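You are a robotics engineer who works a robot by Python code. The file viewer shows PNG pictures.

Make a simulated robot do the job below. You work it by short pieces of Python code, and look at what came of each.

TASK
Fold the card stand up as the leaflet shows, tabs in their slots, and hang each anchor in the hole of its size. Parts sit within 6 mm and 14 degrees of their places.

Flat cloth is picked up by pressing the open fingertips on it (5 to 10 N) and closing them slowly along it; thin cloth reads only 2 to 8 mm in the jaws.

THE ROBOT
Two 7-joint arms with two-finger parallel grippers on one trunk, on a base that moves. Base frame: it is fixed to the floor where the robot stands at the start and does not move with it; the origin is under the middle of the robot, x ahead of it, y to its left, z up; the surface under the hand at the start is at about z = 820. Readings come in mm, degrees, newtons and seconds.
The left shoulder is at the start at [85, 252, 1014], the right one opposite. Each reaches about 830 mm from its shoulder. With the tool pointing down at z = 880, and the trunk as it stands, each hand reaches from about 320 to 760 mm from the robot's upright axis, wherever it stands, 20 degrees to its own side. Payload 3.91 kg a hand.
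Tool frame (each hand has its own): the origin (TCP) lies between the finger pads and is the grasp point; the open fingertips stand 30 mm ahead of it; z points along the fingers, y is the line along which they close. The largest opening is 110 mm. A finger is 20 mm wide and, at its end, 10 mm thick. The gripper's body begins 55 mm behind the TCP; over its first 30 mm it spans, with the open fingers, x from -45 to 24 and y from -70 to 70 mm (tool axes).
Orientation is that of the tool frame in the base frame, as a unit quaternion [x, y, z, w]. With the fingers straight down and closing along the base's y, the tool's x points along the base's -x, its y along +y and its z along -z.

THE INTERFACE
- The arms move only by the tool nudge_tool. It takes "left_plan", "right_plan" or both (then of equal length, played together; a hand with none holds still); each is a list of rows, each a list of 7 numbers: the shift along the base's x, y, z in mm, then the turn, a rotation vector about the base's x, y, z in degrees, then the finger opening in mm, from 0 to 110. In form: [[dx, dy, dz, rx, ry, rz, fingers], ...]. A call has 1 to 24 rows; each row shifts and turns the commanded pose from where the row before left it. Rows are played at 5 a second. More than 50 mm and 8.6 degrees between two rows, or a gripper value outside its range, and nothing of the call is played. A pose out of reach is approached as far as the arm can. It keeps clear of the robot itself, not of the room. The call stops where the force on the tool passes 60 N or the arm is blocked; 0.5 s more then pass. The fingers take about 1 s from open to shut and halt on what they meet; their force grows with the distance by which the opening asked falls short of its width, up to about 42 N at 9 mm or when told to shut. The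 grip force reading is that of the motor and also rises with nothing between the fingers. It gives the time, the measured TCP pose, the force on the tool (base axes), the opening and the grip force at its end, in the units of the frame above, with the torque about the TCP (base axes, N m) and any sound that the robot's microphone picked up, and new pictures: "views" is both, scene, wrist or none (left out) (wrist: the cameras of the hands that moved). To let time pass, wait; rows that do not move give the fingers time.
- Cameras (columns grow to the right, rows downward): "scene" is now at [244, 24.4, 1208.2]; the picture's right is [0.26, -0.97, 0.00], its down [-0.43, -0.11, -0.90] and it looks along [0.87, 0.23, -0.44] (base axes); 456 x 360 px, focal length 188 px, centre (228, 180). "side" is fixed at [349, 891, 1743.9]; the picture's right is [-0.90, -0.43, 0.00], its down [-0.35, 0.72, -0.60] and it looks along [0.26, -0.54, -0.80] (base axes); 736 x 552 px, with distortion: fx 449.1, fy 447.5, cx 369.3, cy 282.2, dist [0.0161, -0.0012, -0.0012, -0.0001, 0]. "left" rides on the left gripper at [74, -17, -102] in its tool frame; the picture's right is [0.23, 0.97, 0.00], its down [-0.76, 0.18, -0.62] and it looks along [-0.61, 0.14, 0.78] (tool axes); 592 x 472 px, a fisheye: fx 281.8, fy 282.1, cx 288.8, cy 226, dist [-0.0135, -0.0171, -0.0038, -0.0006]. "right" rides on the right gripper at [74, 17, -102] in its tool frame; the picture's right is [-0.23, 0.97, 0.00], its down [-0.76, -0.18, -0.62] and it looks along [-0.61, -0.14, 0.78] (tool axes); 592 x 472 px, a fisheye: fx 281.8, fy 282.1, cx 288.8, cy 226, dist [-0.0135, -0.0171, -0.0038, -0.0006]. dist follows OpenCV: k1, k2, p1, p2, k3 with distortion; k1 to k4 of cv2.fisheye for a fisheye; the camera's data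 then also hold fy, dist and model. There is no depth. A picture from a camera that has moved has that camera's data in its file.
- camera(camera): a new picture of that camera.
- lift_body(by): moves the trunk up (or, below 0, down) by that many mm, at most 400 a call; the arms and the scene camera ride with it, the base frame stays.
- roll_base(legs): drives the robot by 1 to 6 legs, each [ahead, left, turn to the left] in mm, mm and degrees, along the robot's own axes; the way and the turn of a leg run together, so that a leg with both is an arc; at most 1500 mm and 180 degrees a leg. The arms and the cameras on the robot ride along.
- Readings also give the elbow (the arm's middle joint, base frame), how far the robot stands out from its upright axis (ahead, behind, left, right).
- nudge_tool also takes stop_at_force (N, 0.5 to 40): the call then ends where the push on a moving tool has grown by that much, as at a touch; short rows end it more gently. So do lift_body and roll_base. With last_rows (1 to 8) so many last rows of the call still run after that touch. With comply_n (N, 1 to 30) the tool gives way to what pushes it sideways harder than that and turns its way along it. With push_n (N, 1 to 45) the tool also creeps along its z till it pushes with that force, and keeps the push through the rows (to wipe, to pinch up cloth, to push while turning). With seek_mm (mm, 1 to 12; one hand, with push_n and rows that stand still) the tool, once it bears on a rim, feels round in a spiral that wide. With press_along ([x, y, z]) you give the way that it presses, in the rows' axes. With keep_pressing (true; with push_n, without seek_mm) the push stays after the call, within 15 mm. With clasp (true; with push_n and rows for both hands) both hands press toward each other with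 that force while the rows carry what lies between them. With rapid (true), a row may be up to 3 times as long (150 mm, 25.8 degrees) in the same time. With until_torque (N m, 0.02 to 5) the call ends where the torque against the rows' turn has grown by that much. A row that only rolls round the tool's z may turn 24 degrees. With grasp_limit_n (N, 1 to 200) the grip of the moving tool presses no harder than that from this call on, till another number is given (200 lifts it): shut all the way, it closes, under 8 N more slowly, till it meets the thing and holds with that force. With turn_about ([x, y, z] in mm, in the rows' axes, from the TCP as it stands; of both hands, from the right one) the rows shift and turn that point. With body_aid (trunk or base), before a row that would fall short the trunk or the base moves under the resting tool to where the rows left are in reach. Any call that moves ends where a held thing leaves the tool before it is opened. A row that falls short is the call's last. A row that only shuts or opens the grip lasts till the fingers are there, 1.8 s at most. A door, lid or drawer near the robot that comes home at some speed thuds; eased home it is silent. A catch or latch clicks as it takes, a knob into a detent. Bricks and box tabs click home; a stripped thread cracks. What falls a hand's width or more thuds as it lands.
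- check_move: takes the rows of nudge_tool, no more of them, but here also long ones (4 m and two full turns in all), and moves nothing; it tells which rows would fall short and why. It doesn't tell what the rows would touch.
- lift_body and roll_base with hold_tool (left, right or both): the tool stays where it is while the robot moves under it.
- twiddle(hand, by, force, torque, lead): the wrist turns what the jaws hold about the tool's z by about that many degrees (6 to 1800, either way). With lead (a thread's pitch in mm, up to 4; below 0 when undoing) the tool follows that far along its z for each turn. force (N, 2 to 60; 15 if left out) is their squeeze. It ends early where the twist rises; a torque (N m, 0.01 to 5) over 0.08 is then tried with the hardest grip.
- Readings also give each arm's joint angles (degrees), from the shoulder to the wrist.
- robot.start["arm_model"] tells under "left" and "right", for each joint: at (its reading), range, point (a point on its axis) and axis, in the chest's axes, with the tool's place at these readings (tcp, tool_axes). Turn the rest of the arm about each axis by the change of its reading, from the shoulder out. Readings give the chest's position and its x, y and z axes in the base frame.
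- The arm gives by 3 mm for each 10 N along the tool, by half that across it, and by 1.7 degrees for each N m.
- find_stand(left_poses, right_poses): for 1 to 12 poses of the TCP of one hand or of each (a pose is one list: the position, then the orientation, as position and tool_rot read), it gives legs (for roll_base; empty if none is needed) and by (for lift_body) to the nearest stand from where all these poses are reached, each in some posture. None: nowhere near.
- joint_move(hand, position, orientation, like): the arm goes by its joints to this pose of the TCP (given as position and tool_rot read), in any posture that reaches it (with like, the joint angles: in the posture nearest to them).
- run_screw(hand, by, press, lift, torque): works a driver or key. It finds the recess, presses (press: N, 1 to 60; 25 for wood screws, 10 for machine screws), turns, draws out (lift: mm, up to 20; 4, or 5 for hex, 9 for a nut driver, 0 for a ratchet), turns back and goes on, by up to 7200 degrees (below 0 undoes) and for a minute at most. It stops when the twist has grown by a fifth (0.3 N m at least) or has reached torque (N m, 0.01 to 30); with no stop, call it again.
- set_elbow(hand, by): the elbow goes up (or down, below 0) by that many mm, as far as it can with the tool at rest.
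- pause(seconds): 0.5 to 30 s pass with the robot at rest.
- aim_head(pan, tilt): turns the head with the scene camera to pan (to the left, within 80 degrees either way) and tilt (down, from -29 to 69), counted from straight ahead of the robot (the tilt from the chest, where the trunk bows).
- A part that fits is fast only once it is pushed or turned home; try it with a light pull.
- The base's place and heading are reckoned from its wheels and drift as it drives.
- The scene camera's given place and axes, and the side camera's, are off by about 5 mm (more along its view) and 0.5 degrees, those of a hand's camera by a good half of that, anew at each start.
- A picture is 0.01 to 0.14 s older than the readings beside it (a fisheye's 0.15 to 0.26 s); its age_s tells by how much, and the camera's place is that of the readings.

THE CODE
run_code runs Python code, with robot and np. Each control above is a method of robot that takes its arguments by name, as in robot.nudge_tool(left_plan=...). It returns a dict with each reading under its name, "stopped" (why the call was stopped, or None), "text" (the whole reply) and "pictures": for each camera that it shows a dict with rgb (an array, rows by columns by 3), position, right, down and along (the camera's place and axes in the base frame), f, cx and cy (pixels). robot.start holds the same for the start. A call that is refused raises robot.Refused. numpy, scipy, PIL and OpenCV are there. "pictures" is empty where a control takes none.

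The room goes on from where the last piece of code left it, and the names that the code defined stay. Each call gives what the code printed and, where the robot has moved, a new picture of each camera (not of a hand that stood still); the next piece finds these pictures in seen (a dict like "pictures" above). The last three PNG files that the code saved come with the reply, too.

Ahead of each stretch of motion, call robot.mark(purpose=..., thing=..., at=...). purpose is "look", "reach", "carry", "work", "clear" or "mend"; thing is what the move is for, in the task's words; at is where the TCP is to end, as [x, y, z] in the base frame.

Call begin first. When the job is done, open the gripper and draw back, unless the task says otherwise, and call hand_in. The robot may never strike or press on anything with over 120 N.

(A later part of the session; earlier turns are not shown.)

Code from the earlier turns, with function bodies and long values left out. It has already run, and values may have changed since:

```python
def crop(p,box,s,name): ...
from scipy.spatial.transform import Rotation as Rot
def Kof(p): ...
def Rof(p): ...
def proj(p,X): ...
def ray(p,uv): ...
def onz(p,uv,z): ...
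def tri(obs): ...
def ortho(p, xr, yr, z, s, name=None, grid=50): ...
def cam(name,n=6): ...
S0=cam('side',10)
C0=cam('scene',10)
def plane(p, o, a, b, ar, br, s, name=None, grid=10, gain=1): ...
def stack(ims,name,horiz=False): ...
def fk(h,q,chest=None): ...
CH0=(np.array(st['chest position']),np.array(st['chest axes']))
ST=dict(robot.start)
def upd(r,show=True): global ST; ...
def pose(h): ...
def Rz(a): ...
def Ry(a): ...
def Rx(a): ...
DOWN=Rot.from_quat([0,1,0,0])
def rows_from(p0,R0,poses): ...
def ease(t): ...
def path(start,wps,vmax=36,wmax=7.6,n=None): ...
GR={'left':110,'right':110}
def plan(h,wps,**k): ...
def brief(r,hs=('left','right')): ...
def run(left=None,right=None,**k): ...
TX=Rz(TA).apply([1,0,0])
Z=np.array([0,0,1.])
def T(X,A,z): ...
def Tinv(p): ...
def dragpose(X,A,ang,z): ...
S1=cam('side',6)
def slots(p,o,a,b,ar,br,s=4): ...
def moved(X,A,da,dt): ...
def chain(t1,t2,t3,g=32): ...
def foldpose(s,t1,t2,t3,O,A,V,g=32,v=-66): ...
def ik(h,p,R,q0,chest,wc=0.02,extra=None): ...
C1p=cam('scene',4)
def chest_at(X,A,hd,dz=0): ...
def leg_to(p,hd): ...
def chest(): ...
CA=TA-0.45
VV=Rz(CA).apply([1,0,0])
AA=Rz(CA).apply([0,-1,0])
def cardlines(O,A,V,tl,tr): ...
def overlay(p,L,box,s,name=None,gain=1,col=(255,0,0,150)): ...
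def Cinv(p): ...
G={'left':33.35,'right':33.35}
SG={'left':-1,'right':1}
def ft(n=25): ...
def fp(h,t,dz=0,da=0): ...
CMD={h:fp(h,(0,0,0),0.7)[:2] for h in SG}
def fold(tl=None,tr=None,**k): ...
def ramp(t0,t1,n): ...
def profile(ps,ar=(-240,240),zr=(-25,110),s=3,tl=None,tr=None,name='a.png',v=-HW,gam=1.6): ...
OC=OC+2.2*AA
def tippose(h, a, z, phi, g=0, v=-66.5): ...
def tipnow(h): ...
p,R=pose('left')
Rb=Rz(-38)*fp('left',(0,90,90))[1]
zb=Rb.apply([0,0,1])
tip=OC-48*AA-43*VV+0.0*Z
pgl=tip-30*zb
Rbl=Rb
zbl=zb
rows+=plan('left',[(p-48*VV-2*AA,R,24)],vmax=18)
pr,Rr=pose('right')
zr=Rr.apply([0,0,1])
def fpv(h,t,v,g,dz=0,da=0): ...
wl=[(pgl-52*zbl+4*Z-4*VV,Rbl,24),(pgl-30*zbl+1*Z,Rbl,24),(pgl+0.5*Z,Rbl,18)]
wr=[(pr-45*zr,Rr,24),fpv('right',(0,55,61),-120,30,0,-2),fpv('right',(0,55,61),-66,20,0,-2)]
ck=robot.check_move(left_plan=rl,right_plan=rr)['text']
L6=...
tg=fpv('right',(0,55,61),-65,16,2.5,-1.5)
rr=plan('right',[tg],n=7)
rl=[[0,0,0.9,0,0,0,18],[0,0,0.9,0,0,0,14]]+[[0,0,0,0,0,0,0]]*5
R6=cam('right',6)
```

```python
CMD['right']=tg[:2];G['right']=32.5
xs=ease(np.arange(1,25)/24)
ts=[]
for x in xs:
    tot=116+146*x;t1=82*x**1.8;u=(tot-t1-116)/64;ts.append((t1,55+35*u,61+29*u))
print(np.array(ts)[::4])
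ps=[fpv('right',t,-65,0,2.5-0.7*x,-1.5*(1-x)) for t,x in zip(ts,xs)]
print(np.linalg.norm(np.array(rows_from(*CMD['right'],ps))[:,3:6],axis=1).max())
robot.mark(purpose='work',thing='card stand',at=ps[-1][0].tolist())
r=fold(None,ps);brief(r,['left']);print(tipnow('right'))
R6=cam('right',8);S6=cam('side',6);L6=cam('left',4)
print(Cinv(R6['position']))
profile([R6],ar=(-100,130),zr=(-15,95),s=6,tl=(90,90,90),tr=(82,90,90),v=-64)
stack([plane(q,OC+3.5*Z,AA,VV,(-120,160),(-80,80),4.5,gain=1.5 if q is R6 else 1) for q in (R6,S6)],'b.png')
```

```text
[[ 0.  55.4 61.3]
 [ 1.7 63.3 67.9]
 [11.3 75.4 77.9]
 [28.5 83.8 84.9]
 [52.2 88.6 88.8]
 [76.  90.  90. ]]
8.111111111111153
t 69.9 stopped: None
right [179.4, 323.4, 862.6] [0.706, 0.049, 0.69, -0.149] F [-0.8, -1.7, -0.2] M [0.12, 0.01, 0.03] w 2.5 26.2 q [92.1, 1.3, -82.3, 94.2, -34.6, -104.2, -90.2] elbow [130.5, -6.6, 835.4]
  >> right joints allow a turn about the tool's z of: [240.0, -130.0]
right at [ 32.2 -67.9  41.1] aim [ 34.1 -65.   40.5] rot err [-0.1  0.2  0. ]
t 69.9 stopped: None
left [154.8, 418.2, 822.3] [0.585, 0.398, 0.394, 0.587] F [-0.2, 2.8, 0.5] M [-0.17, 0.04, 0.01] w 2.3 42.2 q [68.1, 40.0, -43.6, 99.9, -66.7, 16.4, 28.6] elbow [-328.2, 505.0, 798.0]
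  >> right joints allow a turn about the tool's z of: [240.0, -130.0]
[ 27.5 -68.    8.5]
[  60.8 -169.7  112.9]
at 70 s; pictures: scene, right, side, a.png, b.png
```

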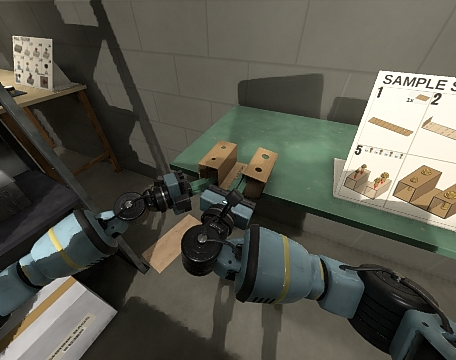

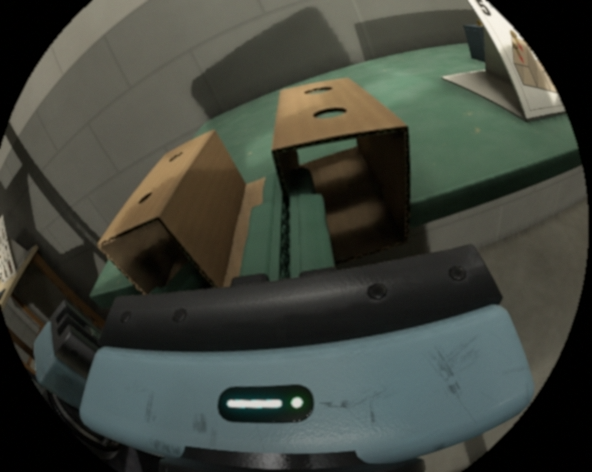

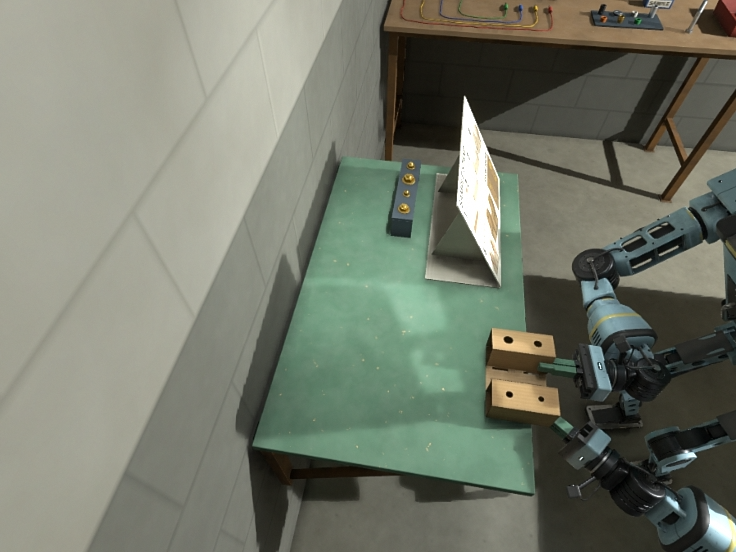

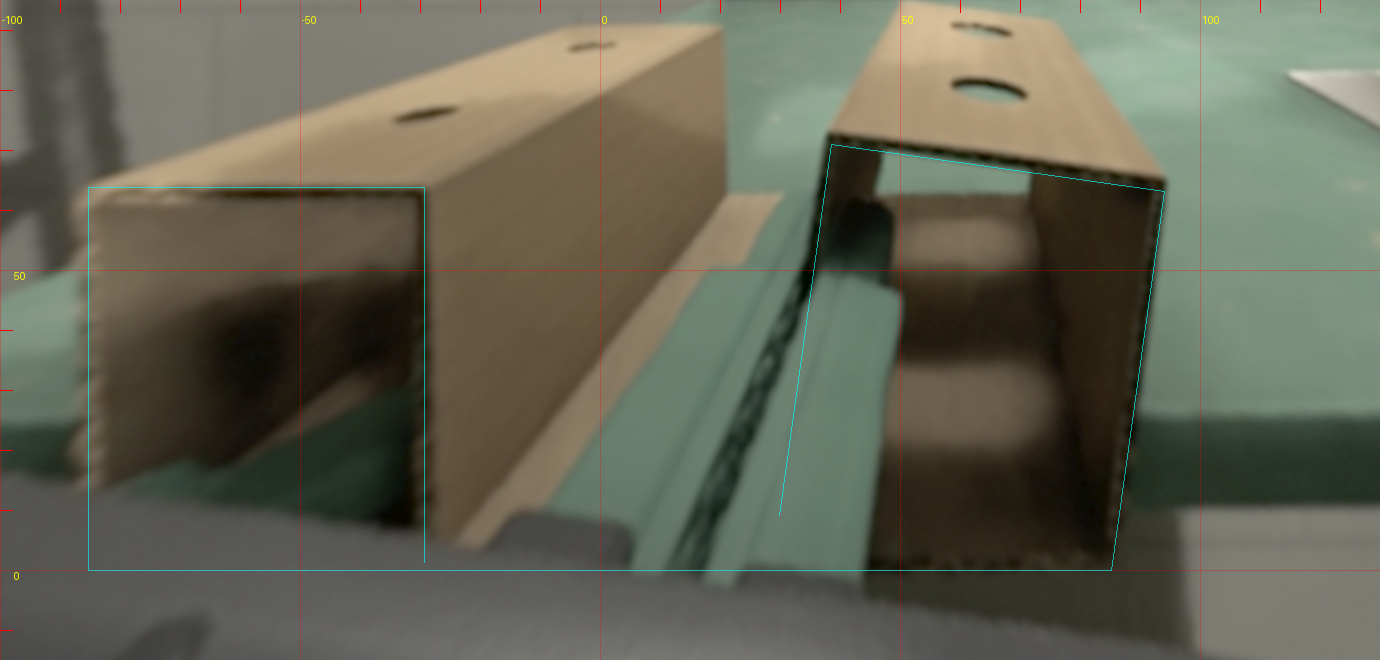

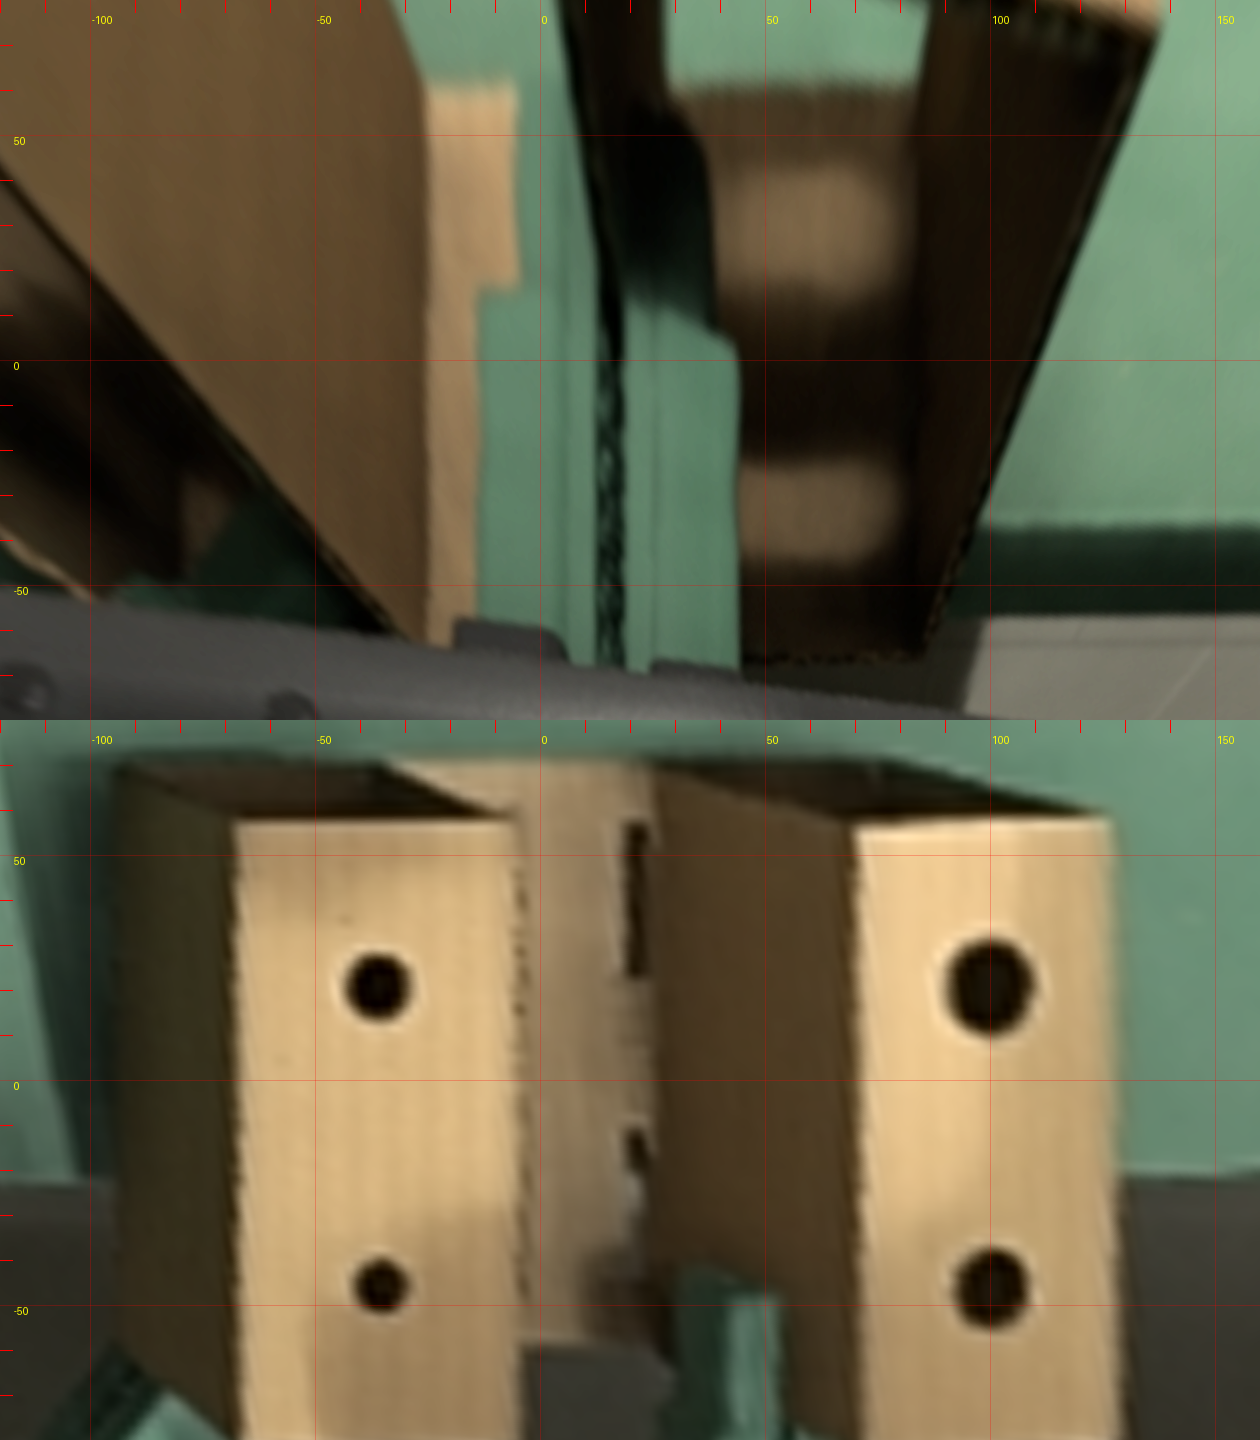

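```python
robot.mark(purpose='work',thing='right tabs into their slots',at=tippose('right',29.25,0,270,v=-65)[0].tolist())
ps=[tippose('right',a,z,ph,v=-64.3) for a,z,ph in [(29.5,7,263.5),(29.5,5.8,265.5),(29.5,4.4,267.5),(29.5,3,269),(29.5,1.6,270),(29.5,0.3,270),(29.5,-0.8,270),(29.5,-1.5,270)]]
r=fold(None,ps+[ps[-1]]*2,stop_at_force=8);print(tipnow('right'));brief(r,['left'])
R6=cam('right',6)
profile([R6],ar=(-100,130),zr=(-15,95),s=6,tl=(90,90,90),tr=(90,90,90),v=-64)
```

```text
t 72.1 stopped: None
right [180.6, 327.0, 853.6] [0.699, 0.1, 0.701, -0.098] F [-2.3, -1.1, 2.0] M [0.05, 0.01, 0.15] w 2.5 26.4 q [93.1, 0.8, -84.4, 92.3, -33.4, -104.3, -96.0] elbow [130.8, -1.5, 839.9]
  >> right joints allow a turn about the tool's z of: [260.0, -120.0]
  >> heard: click, click
right at [ 29.1 -65.7  32.1] aim [ 29.5 -64.3  31.4] rot err [ 0.1 -0.2 -0.1]
[ 29.2 -65.6  -0.8]
t 72.1 stopped: None
left [155.4, 418.5, 821.7] [0.586, 0.398, 0.396, 0.584] F [2.3, 2.1, 0.2] M [0.05, -0.01, 0.11] w 2.3 41.4 q [68.3, 40.0, -44.0, 99.8, -67.0, 16.1, 28.7] elbow [-332.6, 507.9, 801.2]
  >> right joints allow a turn about the tool's z of: [260.0, -120.0]
  >> heard: click, click
at 72 s; pictures: scene, right, side, a.png
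```

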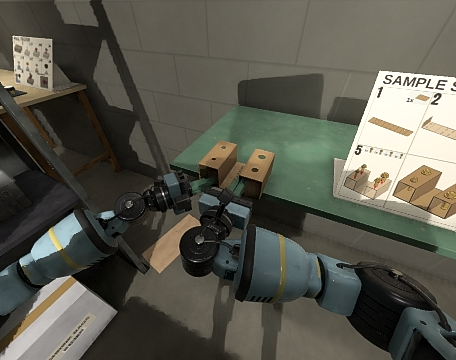

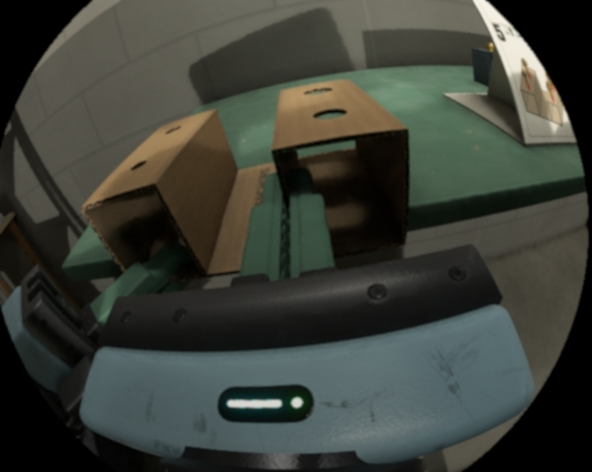

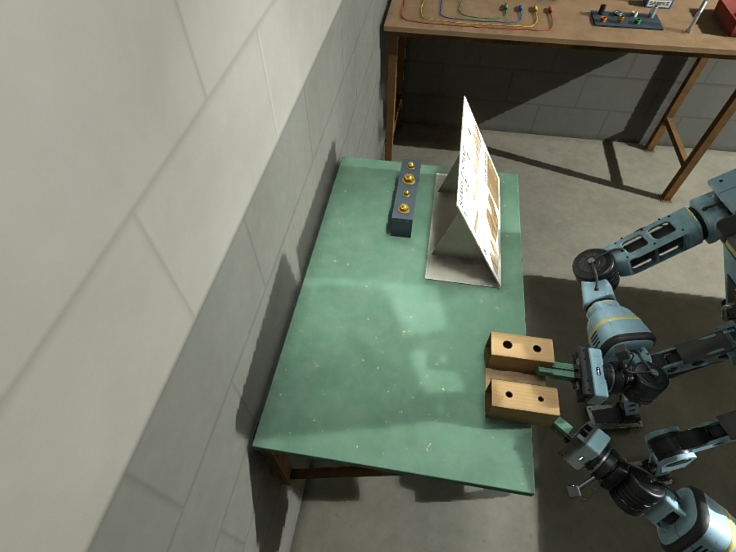

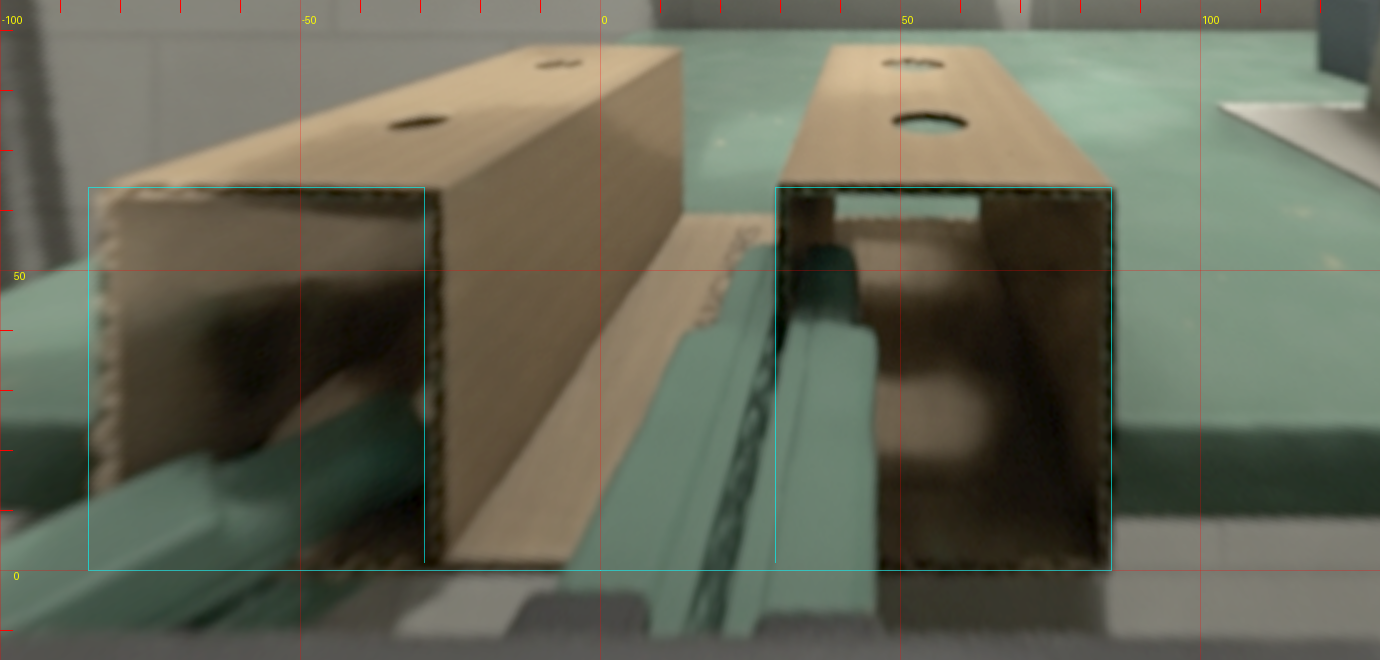

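```python
p,R=pose('right');pl,Rl=pose('left')
robot.mark(purpose='clear',thing='card stand',at=(p-60*VV).tolist())
GR['right']=22;GR['left']=22
rr=[[0,0,0.5,0,0,0,12],[0,0,0.5,0,0,0,22]]+plan('right',[(p-60*VV+3*AA+2*Z,R,24)],n=8)
rl=[[0,0,0,0,0,0,0]]*3+[[0,0,0,0,0,0,12],[0,0,0,0,0,0,22]]+plan('left',[(pl-55*zbl,Rl,24)],n=5)
ck=robot.check_move(left_plan=rl,right_plan=rr)['text'];print(ck)
if 'every row' in ck:
    r=run(left=rl,right=rr)
    R6=cam('right',6)
    profile([R6],ar=(-100,130),zr=(-15,95),s=6,tl=(90,90,90),tr=(90,90,90),v=-64)
# forearm size from an earlier side picture
q=[136.2,69.2,-100.0,87.1,101.7,-96.8,52.2];_,_,pts=fk('left',q,CH0);e=pts[3]-pts[5];e=pts[4]-pts[5];e/=np.linalg.norm(e)
n=np.cross(e,S1['position']-pts[5]);n/=np.linalg.norm(n)
im1=plane(S1,pts[5],e,n,(-80,400),(-110,110),2.5)
q=[139.9,80.8,-71.7,138.6,99.1,-100.8,63.3];_,_,pts=fk('left',q,CH0);e=pts[4]-pts[5];e/=np.linalg.norm(e)
n=np.cross(e,C1p['position']-pts[5]);n/=np.linalg.norm(n);print(n)
stack([im1,plane(C1p,pts[5],e,n,(-80,400),(-110,110),2.5)],'b.png')
```

```text
every row is in reach
t 75.2 stopped: None
left [104.4, 438.9, 821.5] [0.586, 0.397, 0.396, 0.584] F [-0.1, 0.1, 0.6] M [0.0, 0.02, -0.01] w 24.9 0.0 q [59.5, 45.9, -35.6, 106.0, -61.7, 19.3, 24.2] elbow [-378.7, 506.3, 799.4]
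right [125.3, 308.1, 857.0] [0.7, 0.099, 0.701, -0.096] F [-0.2, 0.0, -0.3] M [-0.02, -0.01, -0.02] w 22.0 0.0 q [83.5, -2.4, -80.4, 99.0, -45.6, -108.2, -105.8] elbow [92.2, -4.6, 795.9]
  >> left joints allow a turn about the tool's z of: [200.0, -260.0]
  >> right joints allow a turn about the tool's z of: [220.0, -70.0]
[-0.2  0.3  0.9]
at 75 s; pictures: scene, right, left, side, a.png, b.png
```

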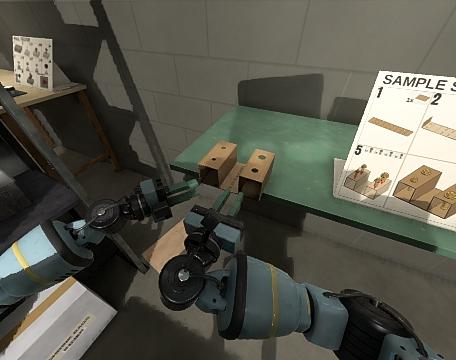

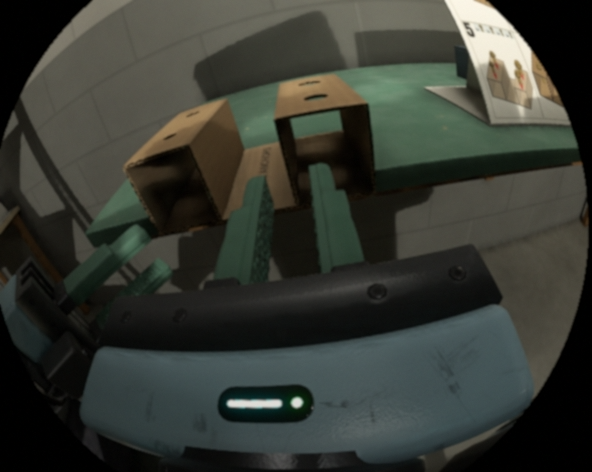

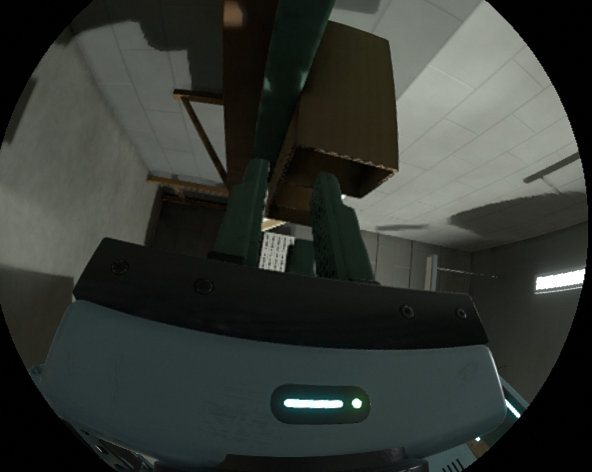

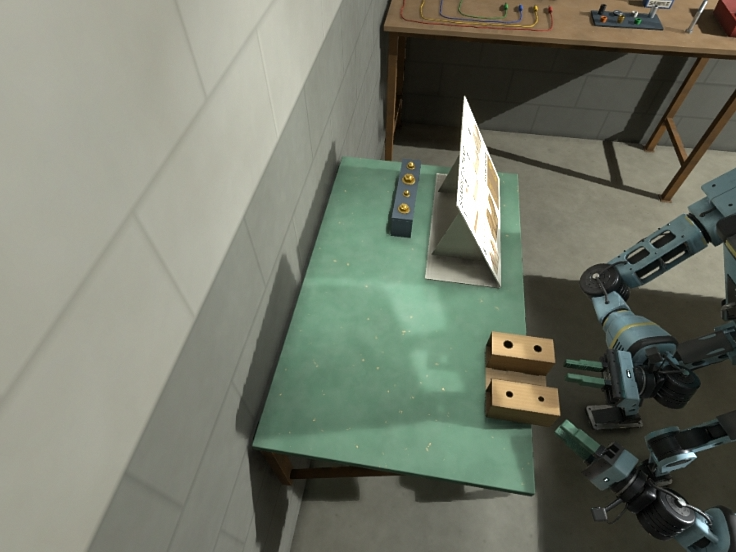

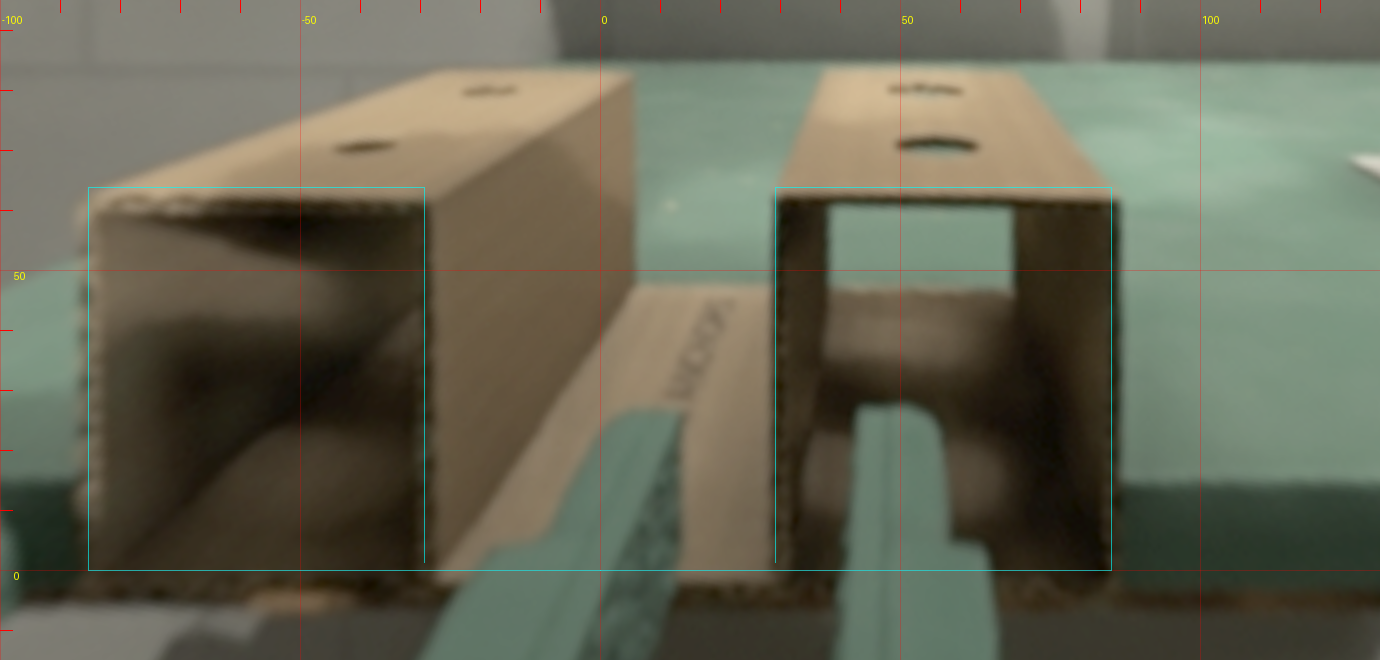

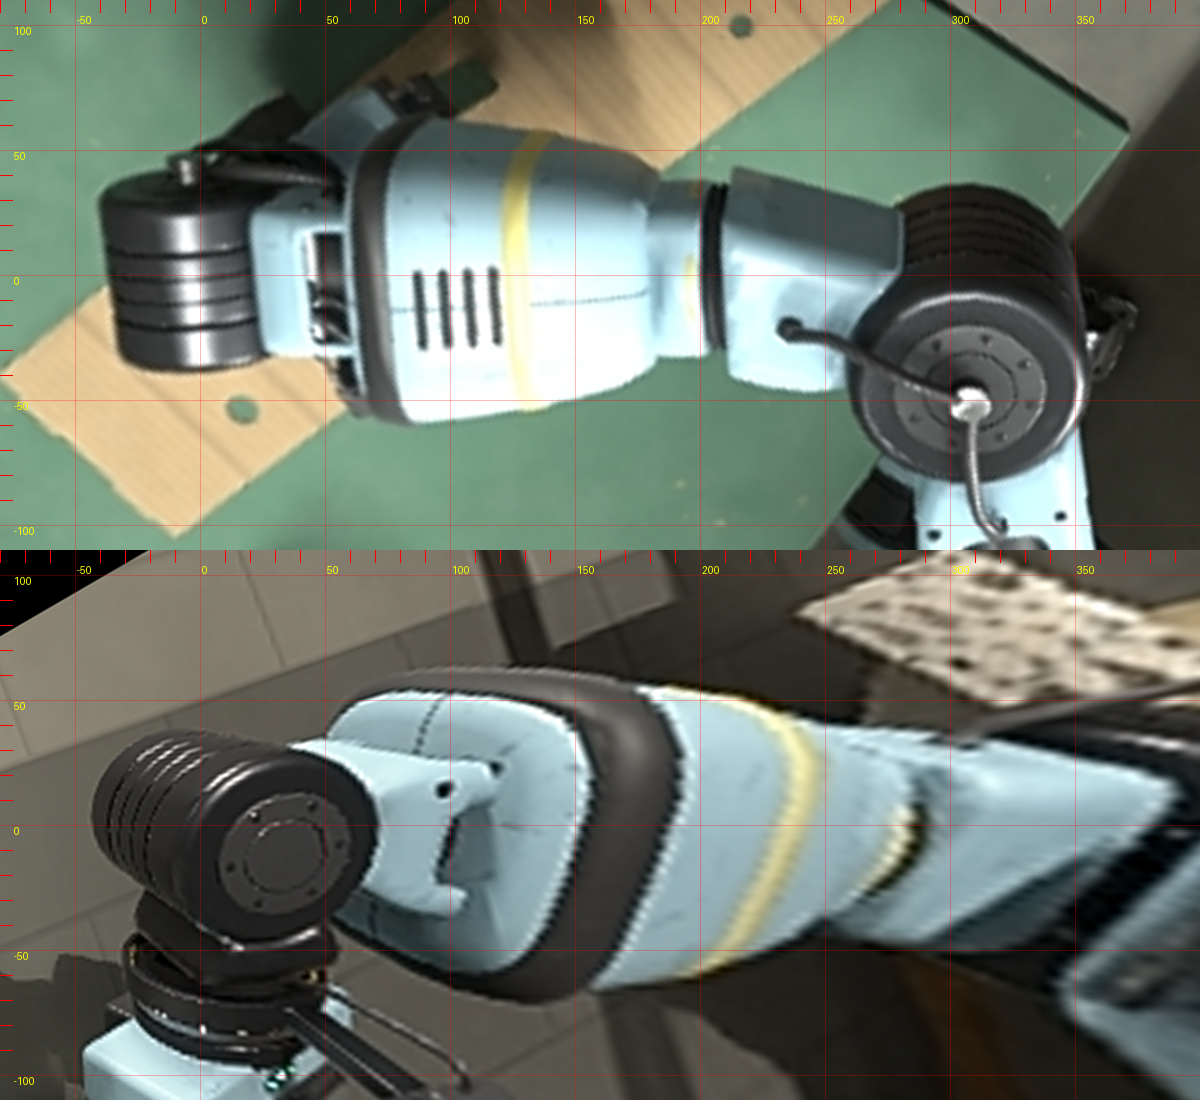

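```python
def RB(v):
    x,y,h=ST['robot x, y, heading'];return np.array([x,y,0])+Rz(h).apply(v)
hd=ST['robot x, y, heading'][2]
pl,Rl=pose('left');pr,Rr=pose('right')
tl_=(RB([400,370,945]),Rz(hd+16)*DOWN,85)
ql,e,pts=ik('left',*tl_[:2],np.array([136,69,-100,87,102,-97,52.]),chest());print(ql,e,Tinv(pts[3]))
q0=np.array(ST['left_joint angles']);wl=[]
for t in (0.25,0.5,0.75):
    p,R,pts=fk('left',q0+(ql-q0)*t,chest());print(Tinv(p),Tinv(pts[3]));wl.append((0.5*(p+pl+(tl_[0]-pl)*t),Rot.from_matrix(R),24+61*t))
wl.append(tl_)
tr_=(RB([470,-300,800]),Rz(hd-CA-5)*Rot.from_rotvec(-AA*np.radians(25))*Rr,24)
print(tr_[1].apply([0,0,1]))
wr=[tr_]
print(len(plan('left',wl)),len(plan('right',wr)))
rl=plan('left',wl,n=24);rr=plan('right',wr,n=24);print(np.linalg.norm(np.array(rl)[:,3:6],axis=1).max())
print(robot.check_move(left_plan=rl,right_plan=rr)['text'])
print(robot.check_move(left_plan=plan('left',[tl_],n=24),right_plan=rr)['text'],len(plan('left',[tl_])))
print(Tinv(tr_[0]),Tinv(pr))
AN={3:T(326,656,890),1:T(326,714,890),4:T(326,775,890),2:T(326,834,890)}
print(robot.find_stand(left_poses=[[*(AN[2]+Z*z),*(Rz(-20)*DOWN).as_quat()] for z in (33,120)]+[[*T(245,165,920),*(Rz(16)*DOWN).as_quat()]])['text'])
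```

```text
[ 143.4   77.4  -86.8  123.7  105.5 -105.2   64.8] 0.017111883885429266 [-581.3 -158.8 1046.8]
[-39.8  64.3 958.4] [-496.1 -117.2  876.5]
[-44.9  -8.9 979.1] [-498.2 -142.7  953.8]
[-143.4  -42.5  943.3] [-531.1 -155.6 1014.8]
[ 0.8  0.4 -0.4]
32 13
9.966930120848568
right hand would fall short: row 20, 21, 22, 23, 24 (row 20: joint 4 at its end (1 is at the shoulder); short by 15.0 mm and 1.0 degrees; the last pose is in reach with the trunk moved by 50.0 mm; with body_aid the robot looks for a place from which the rows are in reach)
left hand would fall short: row 12, 13, 14, 15 (row 12: joint 4 at its end (1 is at the shoulder); short by 18.0 mm and 10.0 degrees; another posture of the arm reaches the last pose; with body_aid the robot looks for a place from which the rows are in reach)
right hand would fall short: row 20, 21, 22, 23, 24 (row 20: joint 4 at its end (1 is at the shoulder); short by 15.0 mm and 1.0 degrees; the last pose is in reach with the trunk moved by 50.0 mm; with body_aid the robot looks for a place from which the rows are in reach) 30
[-67.6 602.  800. ] [-102.6  257.8  857. ]
legs: [[375.0, -450.0, 0.0], [0.0, 0.0, -15.0]]
by: 0.0
at 75 s; pictures: scene, side
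```

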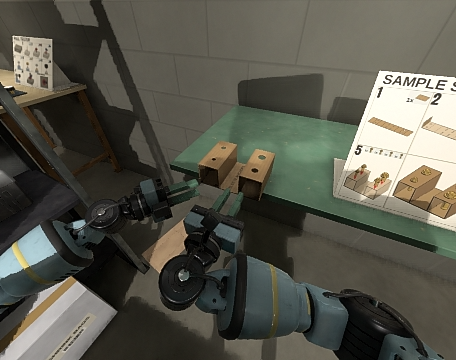

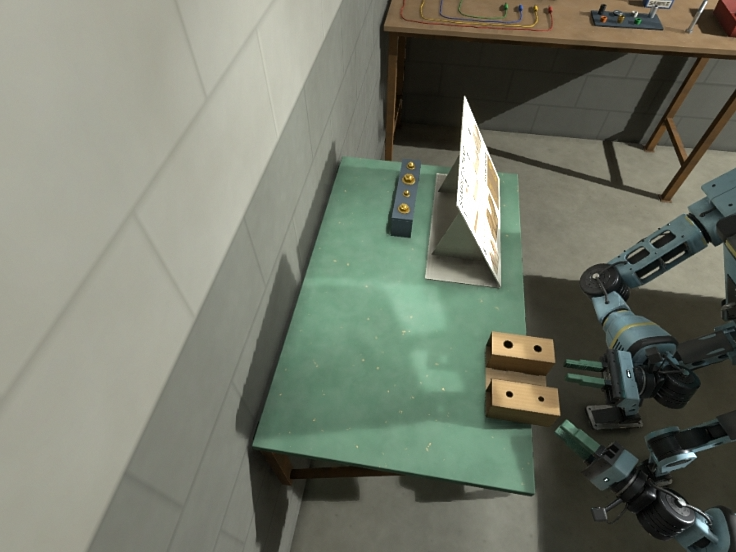

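```python
robot.mark(purpose='reach',thing='card stand',at=(OC+57*AA+75*Z).tolist())
r=upd(robot.lift_body(by=235))
print(Tinv(pose('left')[0]),Tinv(pose('right')[0]))
```

```text
clock: 78.7
left_position: [102.0, 439.3, 1056.5]
left_tool_rot: [0.587, 0.398, 0.393, 0.585]
left_contact_force: [-0.2, 0.0, -0.5]
left_moment: [0.01, 0.02, 0.03]
left_grip_width: 24.9
left_grasp_force: 0.0
left_joint angles: [46.0, 39.6, -42.9, 87.1, -47.7, 25.0, 10.6]
left_elbow: [-378.2, 470.4, 1053.9]
right_position: [125.1, 307.9, 1089.1]
right_tool_rot: [0.7, 0.098, 0.701, -0.095]
right_contact_force: [0.9, 0.1, -1.0]
right_moment: [0.04, 0.0, 0.0]
right_grip_width: 22.0
right_grasp_force: 0.0
right_joint angles: [53.9, -5.4, -68.8, 85.3, -49.0, -91.4, -105.5]
right_elbow: [12.3, -40.1, 1030.1]
trunk travel left (down, up): [-508.0, 6.0]
robot x, y, heading: [-300.4, -11.2, 32.5]
stands out: [606.0, 280.0, 529.0, 312.0]
chest position: [-310.8, -14.6, 1258.4]
chest axes: [[0.8364, 0.5275, -0.1492], [-0.5335, 0.8458, -0.0001], [0.1261, 0.0796, 0.9888]]
head pan, tilt: [8.1, 42.0]
[ -87.5  125.4 1056.5] [-102.9  258.  1089.1]
at 79 s; pictures: scene, right, left, side
```

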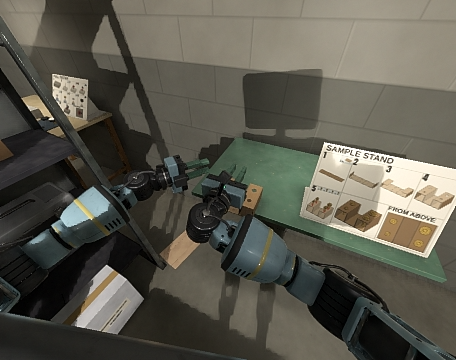

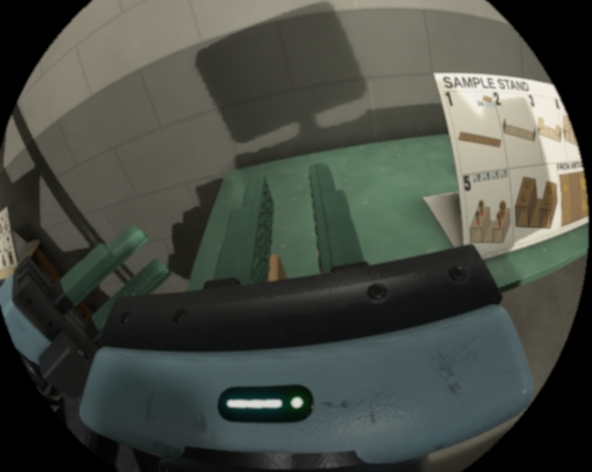

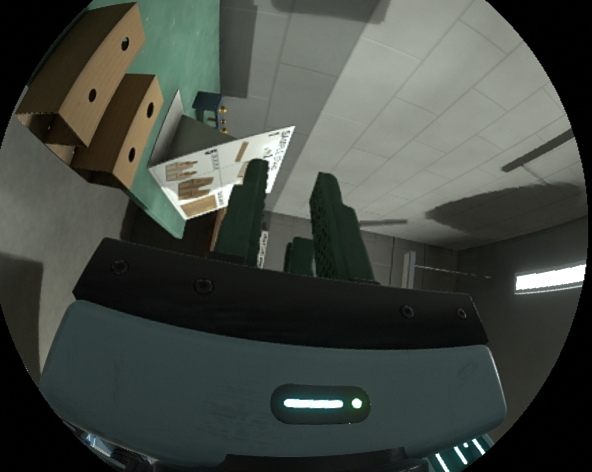

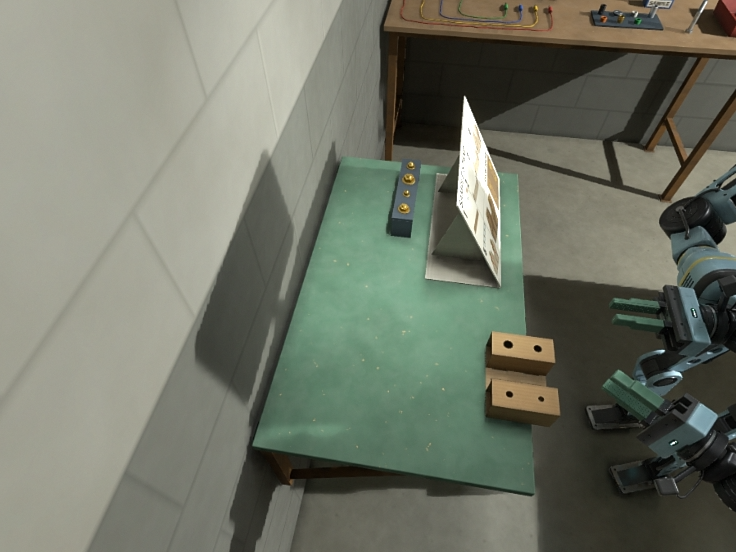

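```python
x,y,hd=ST['robot x, y, heading'];CHR=(Rz(-hd).apply(chest()[0]-[x,y,0]),Rz(-hd).apply(chest()[1]))
def chest_at(X,A,hd): Q=Rz(hd);return (T(X,A,0)+Q.apply(CHR[0]),Q.apply(CHR[1]))
print(Tinv(tri([(seen['scene'],(323,141.5)),(seen['side'],(456.3,205)),(seen['right'],(434,73)),(seen['left'],(295,126.5))])[0]))
print(Tinv(tri([(C0,(426,173)),(S0,(464,96))])[0]))
EL=[T(207,478,1083),T(207,905,1083)]
def easel_pts():
    out=[]
    for u in np.linspace(0,1,44):
        top=EL[0]+(EL[1]-EL[0])*u
        for w in np.linspace(0,1,16): out.append(top+w*(-152*TX-260*Z))
    return np.array(out)
EP=easel_pts()
def clear(h,q,ch):
    p,R,pts=fk(h,q,ch);e=pts[4]-pts[5];e/=np.linalg.norm(e);S=[]
    for s,r in [(0,50),(70,64),(100,62),(130,58),(160,50),(190,42),(230,48),(270,48)]:S.append((pts[5]+s*e,r,'fore'))
    S.append((pts[3],68,'elbow'))
    for t in (0.2,0.4,0.6,0.8):S.append((pts[1]+t*(pts[3]-pts[1]),60,'upper'))
    for v,r in [([74,-17,-108],32),([-10,-50,-80],45),([-10,50,-80],45),([0,0,-130],48),([0,0,0],30)]:S.append((p+R@v,r,'hand'))
    d=[(np.linalg.norm(EP-c,axis=1).min()-r,n) for c,r,n in S]
    m=min(d);return round(m[0]),m[1]
QD=np.array([110,40,-100,80,102,-90,52.])
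for X,A,hd in [(-230,730,-8),(-240,790,-8)]:
    ch=chest_at(X,A,hd);print(X,A,hd,'shoulder',Tinv(fk('left',QD,ch)[2][1]))
    for nm,p,yaw in [('a3',AN[3]+33*Z,-10),('a2',AN[2]+33*Z,-10),('a2up',AN[2]+120*Z,-10),('h1',T(245,185,920),-10),('stand',T(22,283,890),16)]:
        for ez in (1170,1250,1330):
            q,e,pts=ik('left',p,Rz(yaw)*DOWN,QD,ch,extra=lambda pts:[(pts[3][2]-ez)*0.05]);print('  ',nm,q,round(e,1),Tinv(pts[3]),clear('left',q,ch))
```

```text
[ 201.4  480.9 1085.8]
[ 205.8  902.4 1080.4]
-230 730 -8 shoulder [-114.6  502.8 1255.4]
   a3 [ 77.3  49.2 -83.9  92.1  75.7 -80.5  41.6] 0.0 [ 187.2  386.6 1171.2] (30, 'fore')
   a3 [  99.7   46.4 -116.7   92.1   89.9  -64.2   43.8] 0.0 [ 205.   405.6 1246.9] (33, 'hand')
   a3 [ 115.2   36.7 -142.7   92.1  106.   -48.2   41.1] 0.0 [ 210.5  450.1 1311.8] (33, 'hand')
   a2 [ 83.4  20.  -89.2  66.1  78.6 -80.2  45.3] 0.0 [ 204.2  556.4 1171. ] (20, 'elbow')
   a2 [  99.4   15.9 -120.2   66.1  104.   -63.2   44.9] 0.0 [ 210.3  580.2 1245.1] (33, 'hand')
   a2 [ 109.7    6.8 -144.5   66.1  129.9  -50.1   37. ] 0.1 [ 195.   622.  1295.3] (33, 'hand')
   a2up [ 82.3  20.7 -71.7  71.7  71.6 -96.6  45.7] 0.0 [ 206.   550.8 1174.2] (23, 'elbow')
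   a2up [  98.6   21.8 -100.2   71.7   93.2  -80.3   47.9] 0.0 [ 216.1  549.9 1249.9] (25, 'hand')
   a2up [ 113.5   15.5 -127.9   71.7  116.7  -64.2   43.4] 0.0 [ 204.3  577.7 1321.5] (25, 'hand')
   h1 [ 132.8  113.5 -132.8   88.3   77.1  -79.   -20.8] 0.0 [ -56.7  183.6 1175.1] (207, 'hand')
   h1 [  91.3  104.7 -110.9   88.3   93.   -62.2  -19.2] 0.0 [ -29.   179.8 1251.9] (207, 'hand')
   h1 [ 21.  106.  -62.2  88.3 114.8 -43.8 -24.9] 0.0 [  22.5  205.6 1322.9] (207, 'hand')
   stand [ 110.2  146.2 -130.1  132.7   59.   -73.3   18.9] 0.1 [-259.6  210.5 1183.2] (128, 'hand')
   stand [  93.8  135.7 -128.5  132.7   61.2  -58.    28.5] 0.0 [-211.5  183.  1255.2] (128, 'hand')
   stand [  65.5  123.5 -118.   132.7   58.9  -37.9   43.9] 0.0 [-121.8  177.6 1331.9] (128, 'hand')
-240 790 -8 shoulder [-124.6  562.8 1255.4]
   a3 [ 73.1  56.8 -79.1  93.7  75.5 -80.4  35.1] 0.0 [ 157.3  404.3 1171.5] (20, 'fore')
   a3 [  99.8   54.7 -116.7   93.7   89.   -64.3   37.4] 0.0 [ 177.6  420.6 1246.5] (33, 'hand')
   a3 [ 116.8   45.3 -144.4   93.7  103.6  -49.    35.3] 0.0 [ 189.1  461.1 1309.3] (33, 'hand')
   a2 [ 82.3  29.8 -88.2  74.9  77.9 -80.3  44.1] 0.0 [ 198.7  558.9 1171. ] (20, 'elbow')
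   a2 [  99.5   26.2 -118.3   74.9   98.8  -63.4   44.6] 0.0 [ 208.9  581.5 1246.3] (33, 'hand')
   a2 [ 111.5   16.5 -143.4   74.9  122.4  -48.5   37.9] 0.1 [ 199.5  627.6 1304.5] (33, 'hand')
   a2up [ 81.1  30.5 -71.4  80.1  73.5 -96.4  44.4] 0.0 [ 199.4  553.8 1174. ] (23, 'elbow')
   a2up [ 98.5  31.7 -99.6  80.1  91.6 -80.5  46.5] 0.0 [ 209.3  552.7 1250. ] (25, 'hand')
   a2up [ 114.5   25.6 -126.9   80.1  111.2  -64.4   43.1] 0.0 [ 202.2  579.5 1323.1] (25, 'hand')
   h1 [ 137.5  111.3 -135.    73.8   79.4  -78.8  -32.9] 0.0 [ -50.2  247.  1175.4] (207, 'hand')
   h1 [  88.3  101.7 -110.6   73.8  101.6  -61.4  -33. ] 0.0 [ -22.5  244.6 1252. ] (207, 'hand')
   h1 [  6.1 104.6 -54.7  73.8 132.  -44.6 -43.5] 0.1 [  31.5  273.3 1314.7] (207, 'hand')
   stand [ 111.1  146.5 -124.8  122.5   65.3  -73.1    7.2] 0.1 [-269.2  270.7 1181.4] (128, 'hand')
   stand [  94.4  137.3 -124.7  122.5   70.5  -57.2   14.2] 0.0 [-229.5  245.5 1254.8] (128, 'hand')
   stand [  68.4  126.5 -118.1  122.5   74.6  -36.4   23.2] 0.0 [-150.7  238.5 1331.9] (128, 'hand')
at 79 s; pictures: none, as the robot has not moved
```

```python
hd=ST['robot x, y, heading'][2]
pl,Rl=pose('left');pr,Rr=pose('right')
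tl_=(RB([285,425,1060]),Rz(hd-8)*DOWN,85)
ql,e,pts=ik('left',*tl_[:2],QD,chest(),extra=lambda pts:[(pts[3][2]-1220)*0.05]);print(ql,e,Tinv(pts[3]))
q0=np.array(ST['left_joint angles']);wl=[]
for t in (0.25,0.5,0.75):
    p,R,pts=fk('left',q0+(ql-q0)*t,chest());wl.append((0.5*(p+pl+(tl_[0]-pl)*t),Rot.from_matrix(R),24+61*t));print(Tinv(wl[-1][0]),Tinv(pts[3]))
wl.append(tl_)
tr_=(RB([310,-330,900]),Rz(hd-CA)*Rot.from_rotvec(-AA*np.radians(35))*Rr,24)
wr=[tr_]
print(len(plan('left',wl)),len(plan('right',wr)),Tinv(tr_[0]))
rl=plan('left',wl,n=24);rr=plan('right',wr,n=24);mx=np.linalg.norm(np.array(rl)[:,3:6],axis=1).max();print(mx)
ck=robot.check_move(left_plan=rl,right_plan=rr)['text'];print(ck)
print('bench leg',Tinv(onz(S6,[(667,197),(650,150)],0)))
if 'every row' in ck and mx<8.6:
    robot.mark(purpose='reach',thing='card stand',at=(OC+57*AA+75*Z).tolist())
    r=run(left=rl,right=rr);print(ST['stands out'],Tinv(ST['left_elbow']))
```

```text
[ 126.1   93.6 -117.6  130.5   88.6  -91.    29.5] 0.038890701880147864 [-740.7 -130.  1245.5]
[-124.    73.  1114.2] [-542.4  -98.8 1148.5]
[-191.4    2.4 1117.7] [-590.  -130.6 1225.7]
[-305.4  -50.5 1085.7] [-665.6 -139.6 1261.9]
28 18 [-213.3  674.6  900. ]
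8.668179761784614
every row is in reach
bench leg [[-1068.3  1900.8     0. ]
 [-1061.9  2326.5     0. ]]
at 79 s; pictures: scene, side
```

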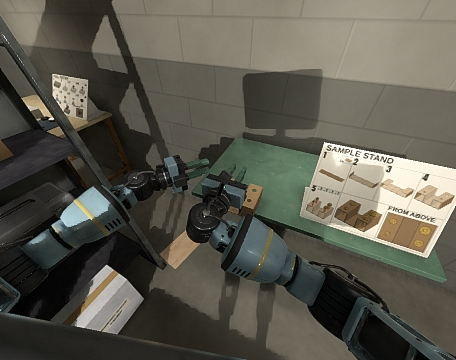

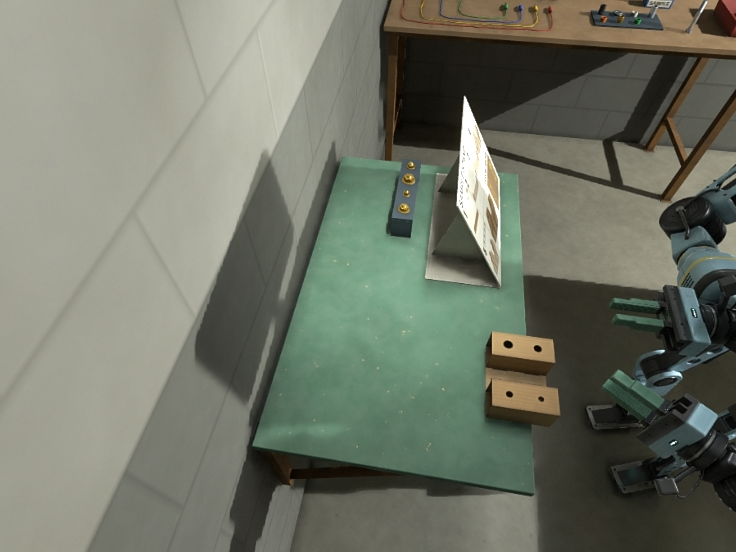

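```python
def cap(rows,lim=8.45):
    # keep each row's turn under the limit, carrying the rest on to later rows
    out=[];rest=Rot.identity()
    for r_ in rows:
        Rt=Rot.from_rotvec(r_[3:6],degrees=True)*rest;v=Rt.as_rotvec(degrees=True);m=np.linalg.norm(v)
        if m>lim:v=v*lim/m
        rest=Rt*Rot.from_rotvec(v,degrees=True).inv();out.append([*r_[:3],*map(float,v),r_[6]])
    return out
rl=cap(rl)
ck=robot.check_move(left_plan=rl,right_plan=rr)['text'];print(ck)
if 'every row' in ck:
    robot.mark(purpose='reach',thing='card stand',at=(OC+57*AA+75*Z).tolist())
    r=run(left=rl,right=rr);print(ST['stands out'],Tinv(ST['left_elbow']))
for X,A,h_ in [(-235,680,-2),(-250,660,2)]:
    ch=chest_at(X,A,h_);print(X,A,h_,'shoulder',Tinv(fk('left',QD,ch)[2][1]))
    for nm,p,yaw in [('a3',AN[3]+33*Z,-10),('a2',AN[2]+33*Z,-10),('h1',T(245,185,920),-10),('stand',T(22,283,890),16)]:
        q,e,pts=ik('left',p,Rz(yaw)*DOWN,QD,ch,extra=lambda pts:[(pts[3][2]-1240)*0.05]);print('  ',nm,q,round(e,1),Tinv(pts[3]),clear('left',q,ch))
```

```text
every row is in reach
t 84.0 stopped: None
left [-288.9, 499.0, 1062.4] [-0.213, 0.977, 0.002, -0.002] F [-0.6, 0.4, 0.1] M [-0.01, -0.01, -0.01] w 85.8 0.1 q [66.3, 93.6, -59.5, 130.6, 90.1, -87.6, 29.9] elbow [-595.6, 498.3, 1265.4]
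right [135.6, -123.0, 902.5] [0.852, 0.245, 0.445, -0.127] F [0.4, -0.8, -0.3] M [0.01, 0.01, 0.01] w 22.0 0.1 q [12.7, 77.6, -61.3, 136.4, -27.2, -58.1, -81.2] elbow [27.1, -477.1, 1159.7]
  >> left joints allow a turn about the tool's z of: [200.0, -140.0]
  >> right joints allow a turn about the tool's z of: [360.0, -90.0]
[340.0, 280.0, 655.0, 642.0] [-739.2 -130.4 1265.4]
-235 680 -2 shoulder [-144.   442.  1255.4]
   a3 [  97.5   29.1 -114.2   77.9   94.6  -65.7   40.2] 0.0 [ 188.1  409.6 1237.5] (33, 'hand')
   a2 [  95.3   -7.  -126.6   35.2  119.1  -67.2   29.6] 0.1 [ 143.4  608.5 1218.4] (33, 'hand')
   h1 [  86.2   93.  -103.8   91.9   89.8  -63.8   -8.8] 0.0 [ -26.5  129.3 1245.7] (207, 'hand')
   stand [  94.6  117.5 -130.2  137.5   56.   -60.7   46.7] 0.0 [-172.3  109.2 1245.1] (128, 'hand')
-250 660 2 shoulder [-175.8  416.2 1255.4]
   a3 [  97.6   17.3 -116.9   64.2  101.7  -65.2   32.8] 0.0 [ 157.5  428.6 1236.1] (33, 'hand')
   a2 [ 85.3 -19.1 -93.7  10.9  86.7 -75.7  19. ] 21.7 [  75.3  624.6 1183.4] (1, 'fore')
   h1 [  88.7   83.2 -104.4   88.2   89.5  -65.8   -6.5] 0.0 [ -28.3  117.  1236.3] (207, 'hand')
   stand [  88.3  103.2 -123.   136.1   57.6  -59.8   55.4] 0.0 [-142.9   83.7 1248.4] (128, 'hand')
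at 84 s; pictures: scene, right, left, side
```

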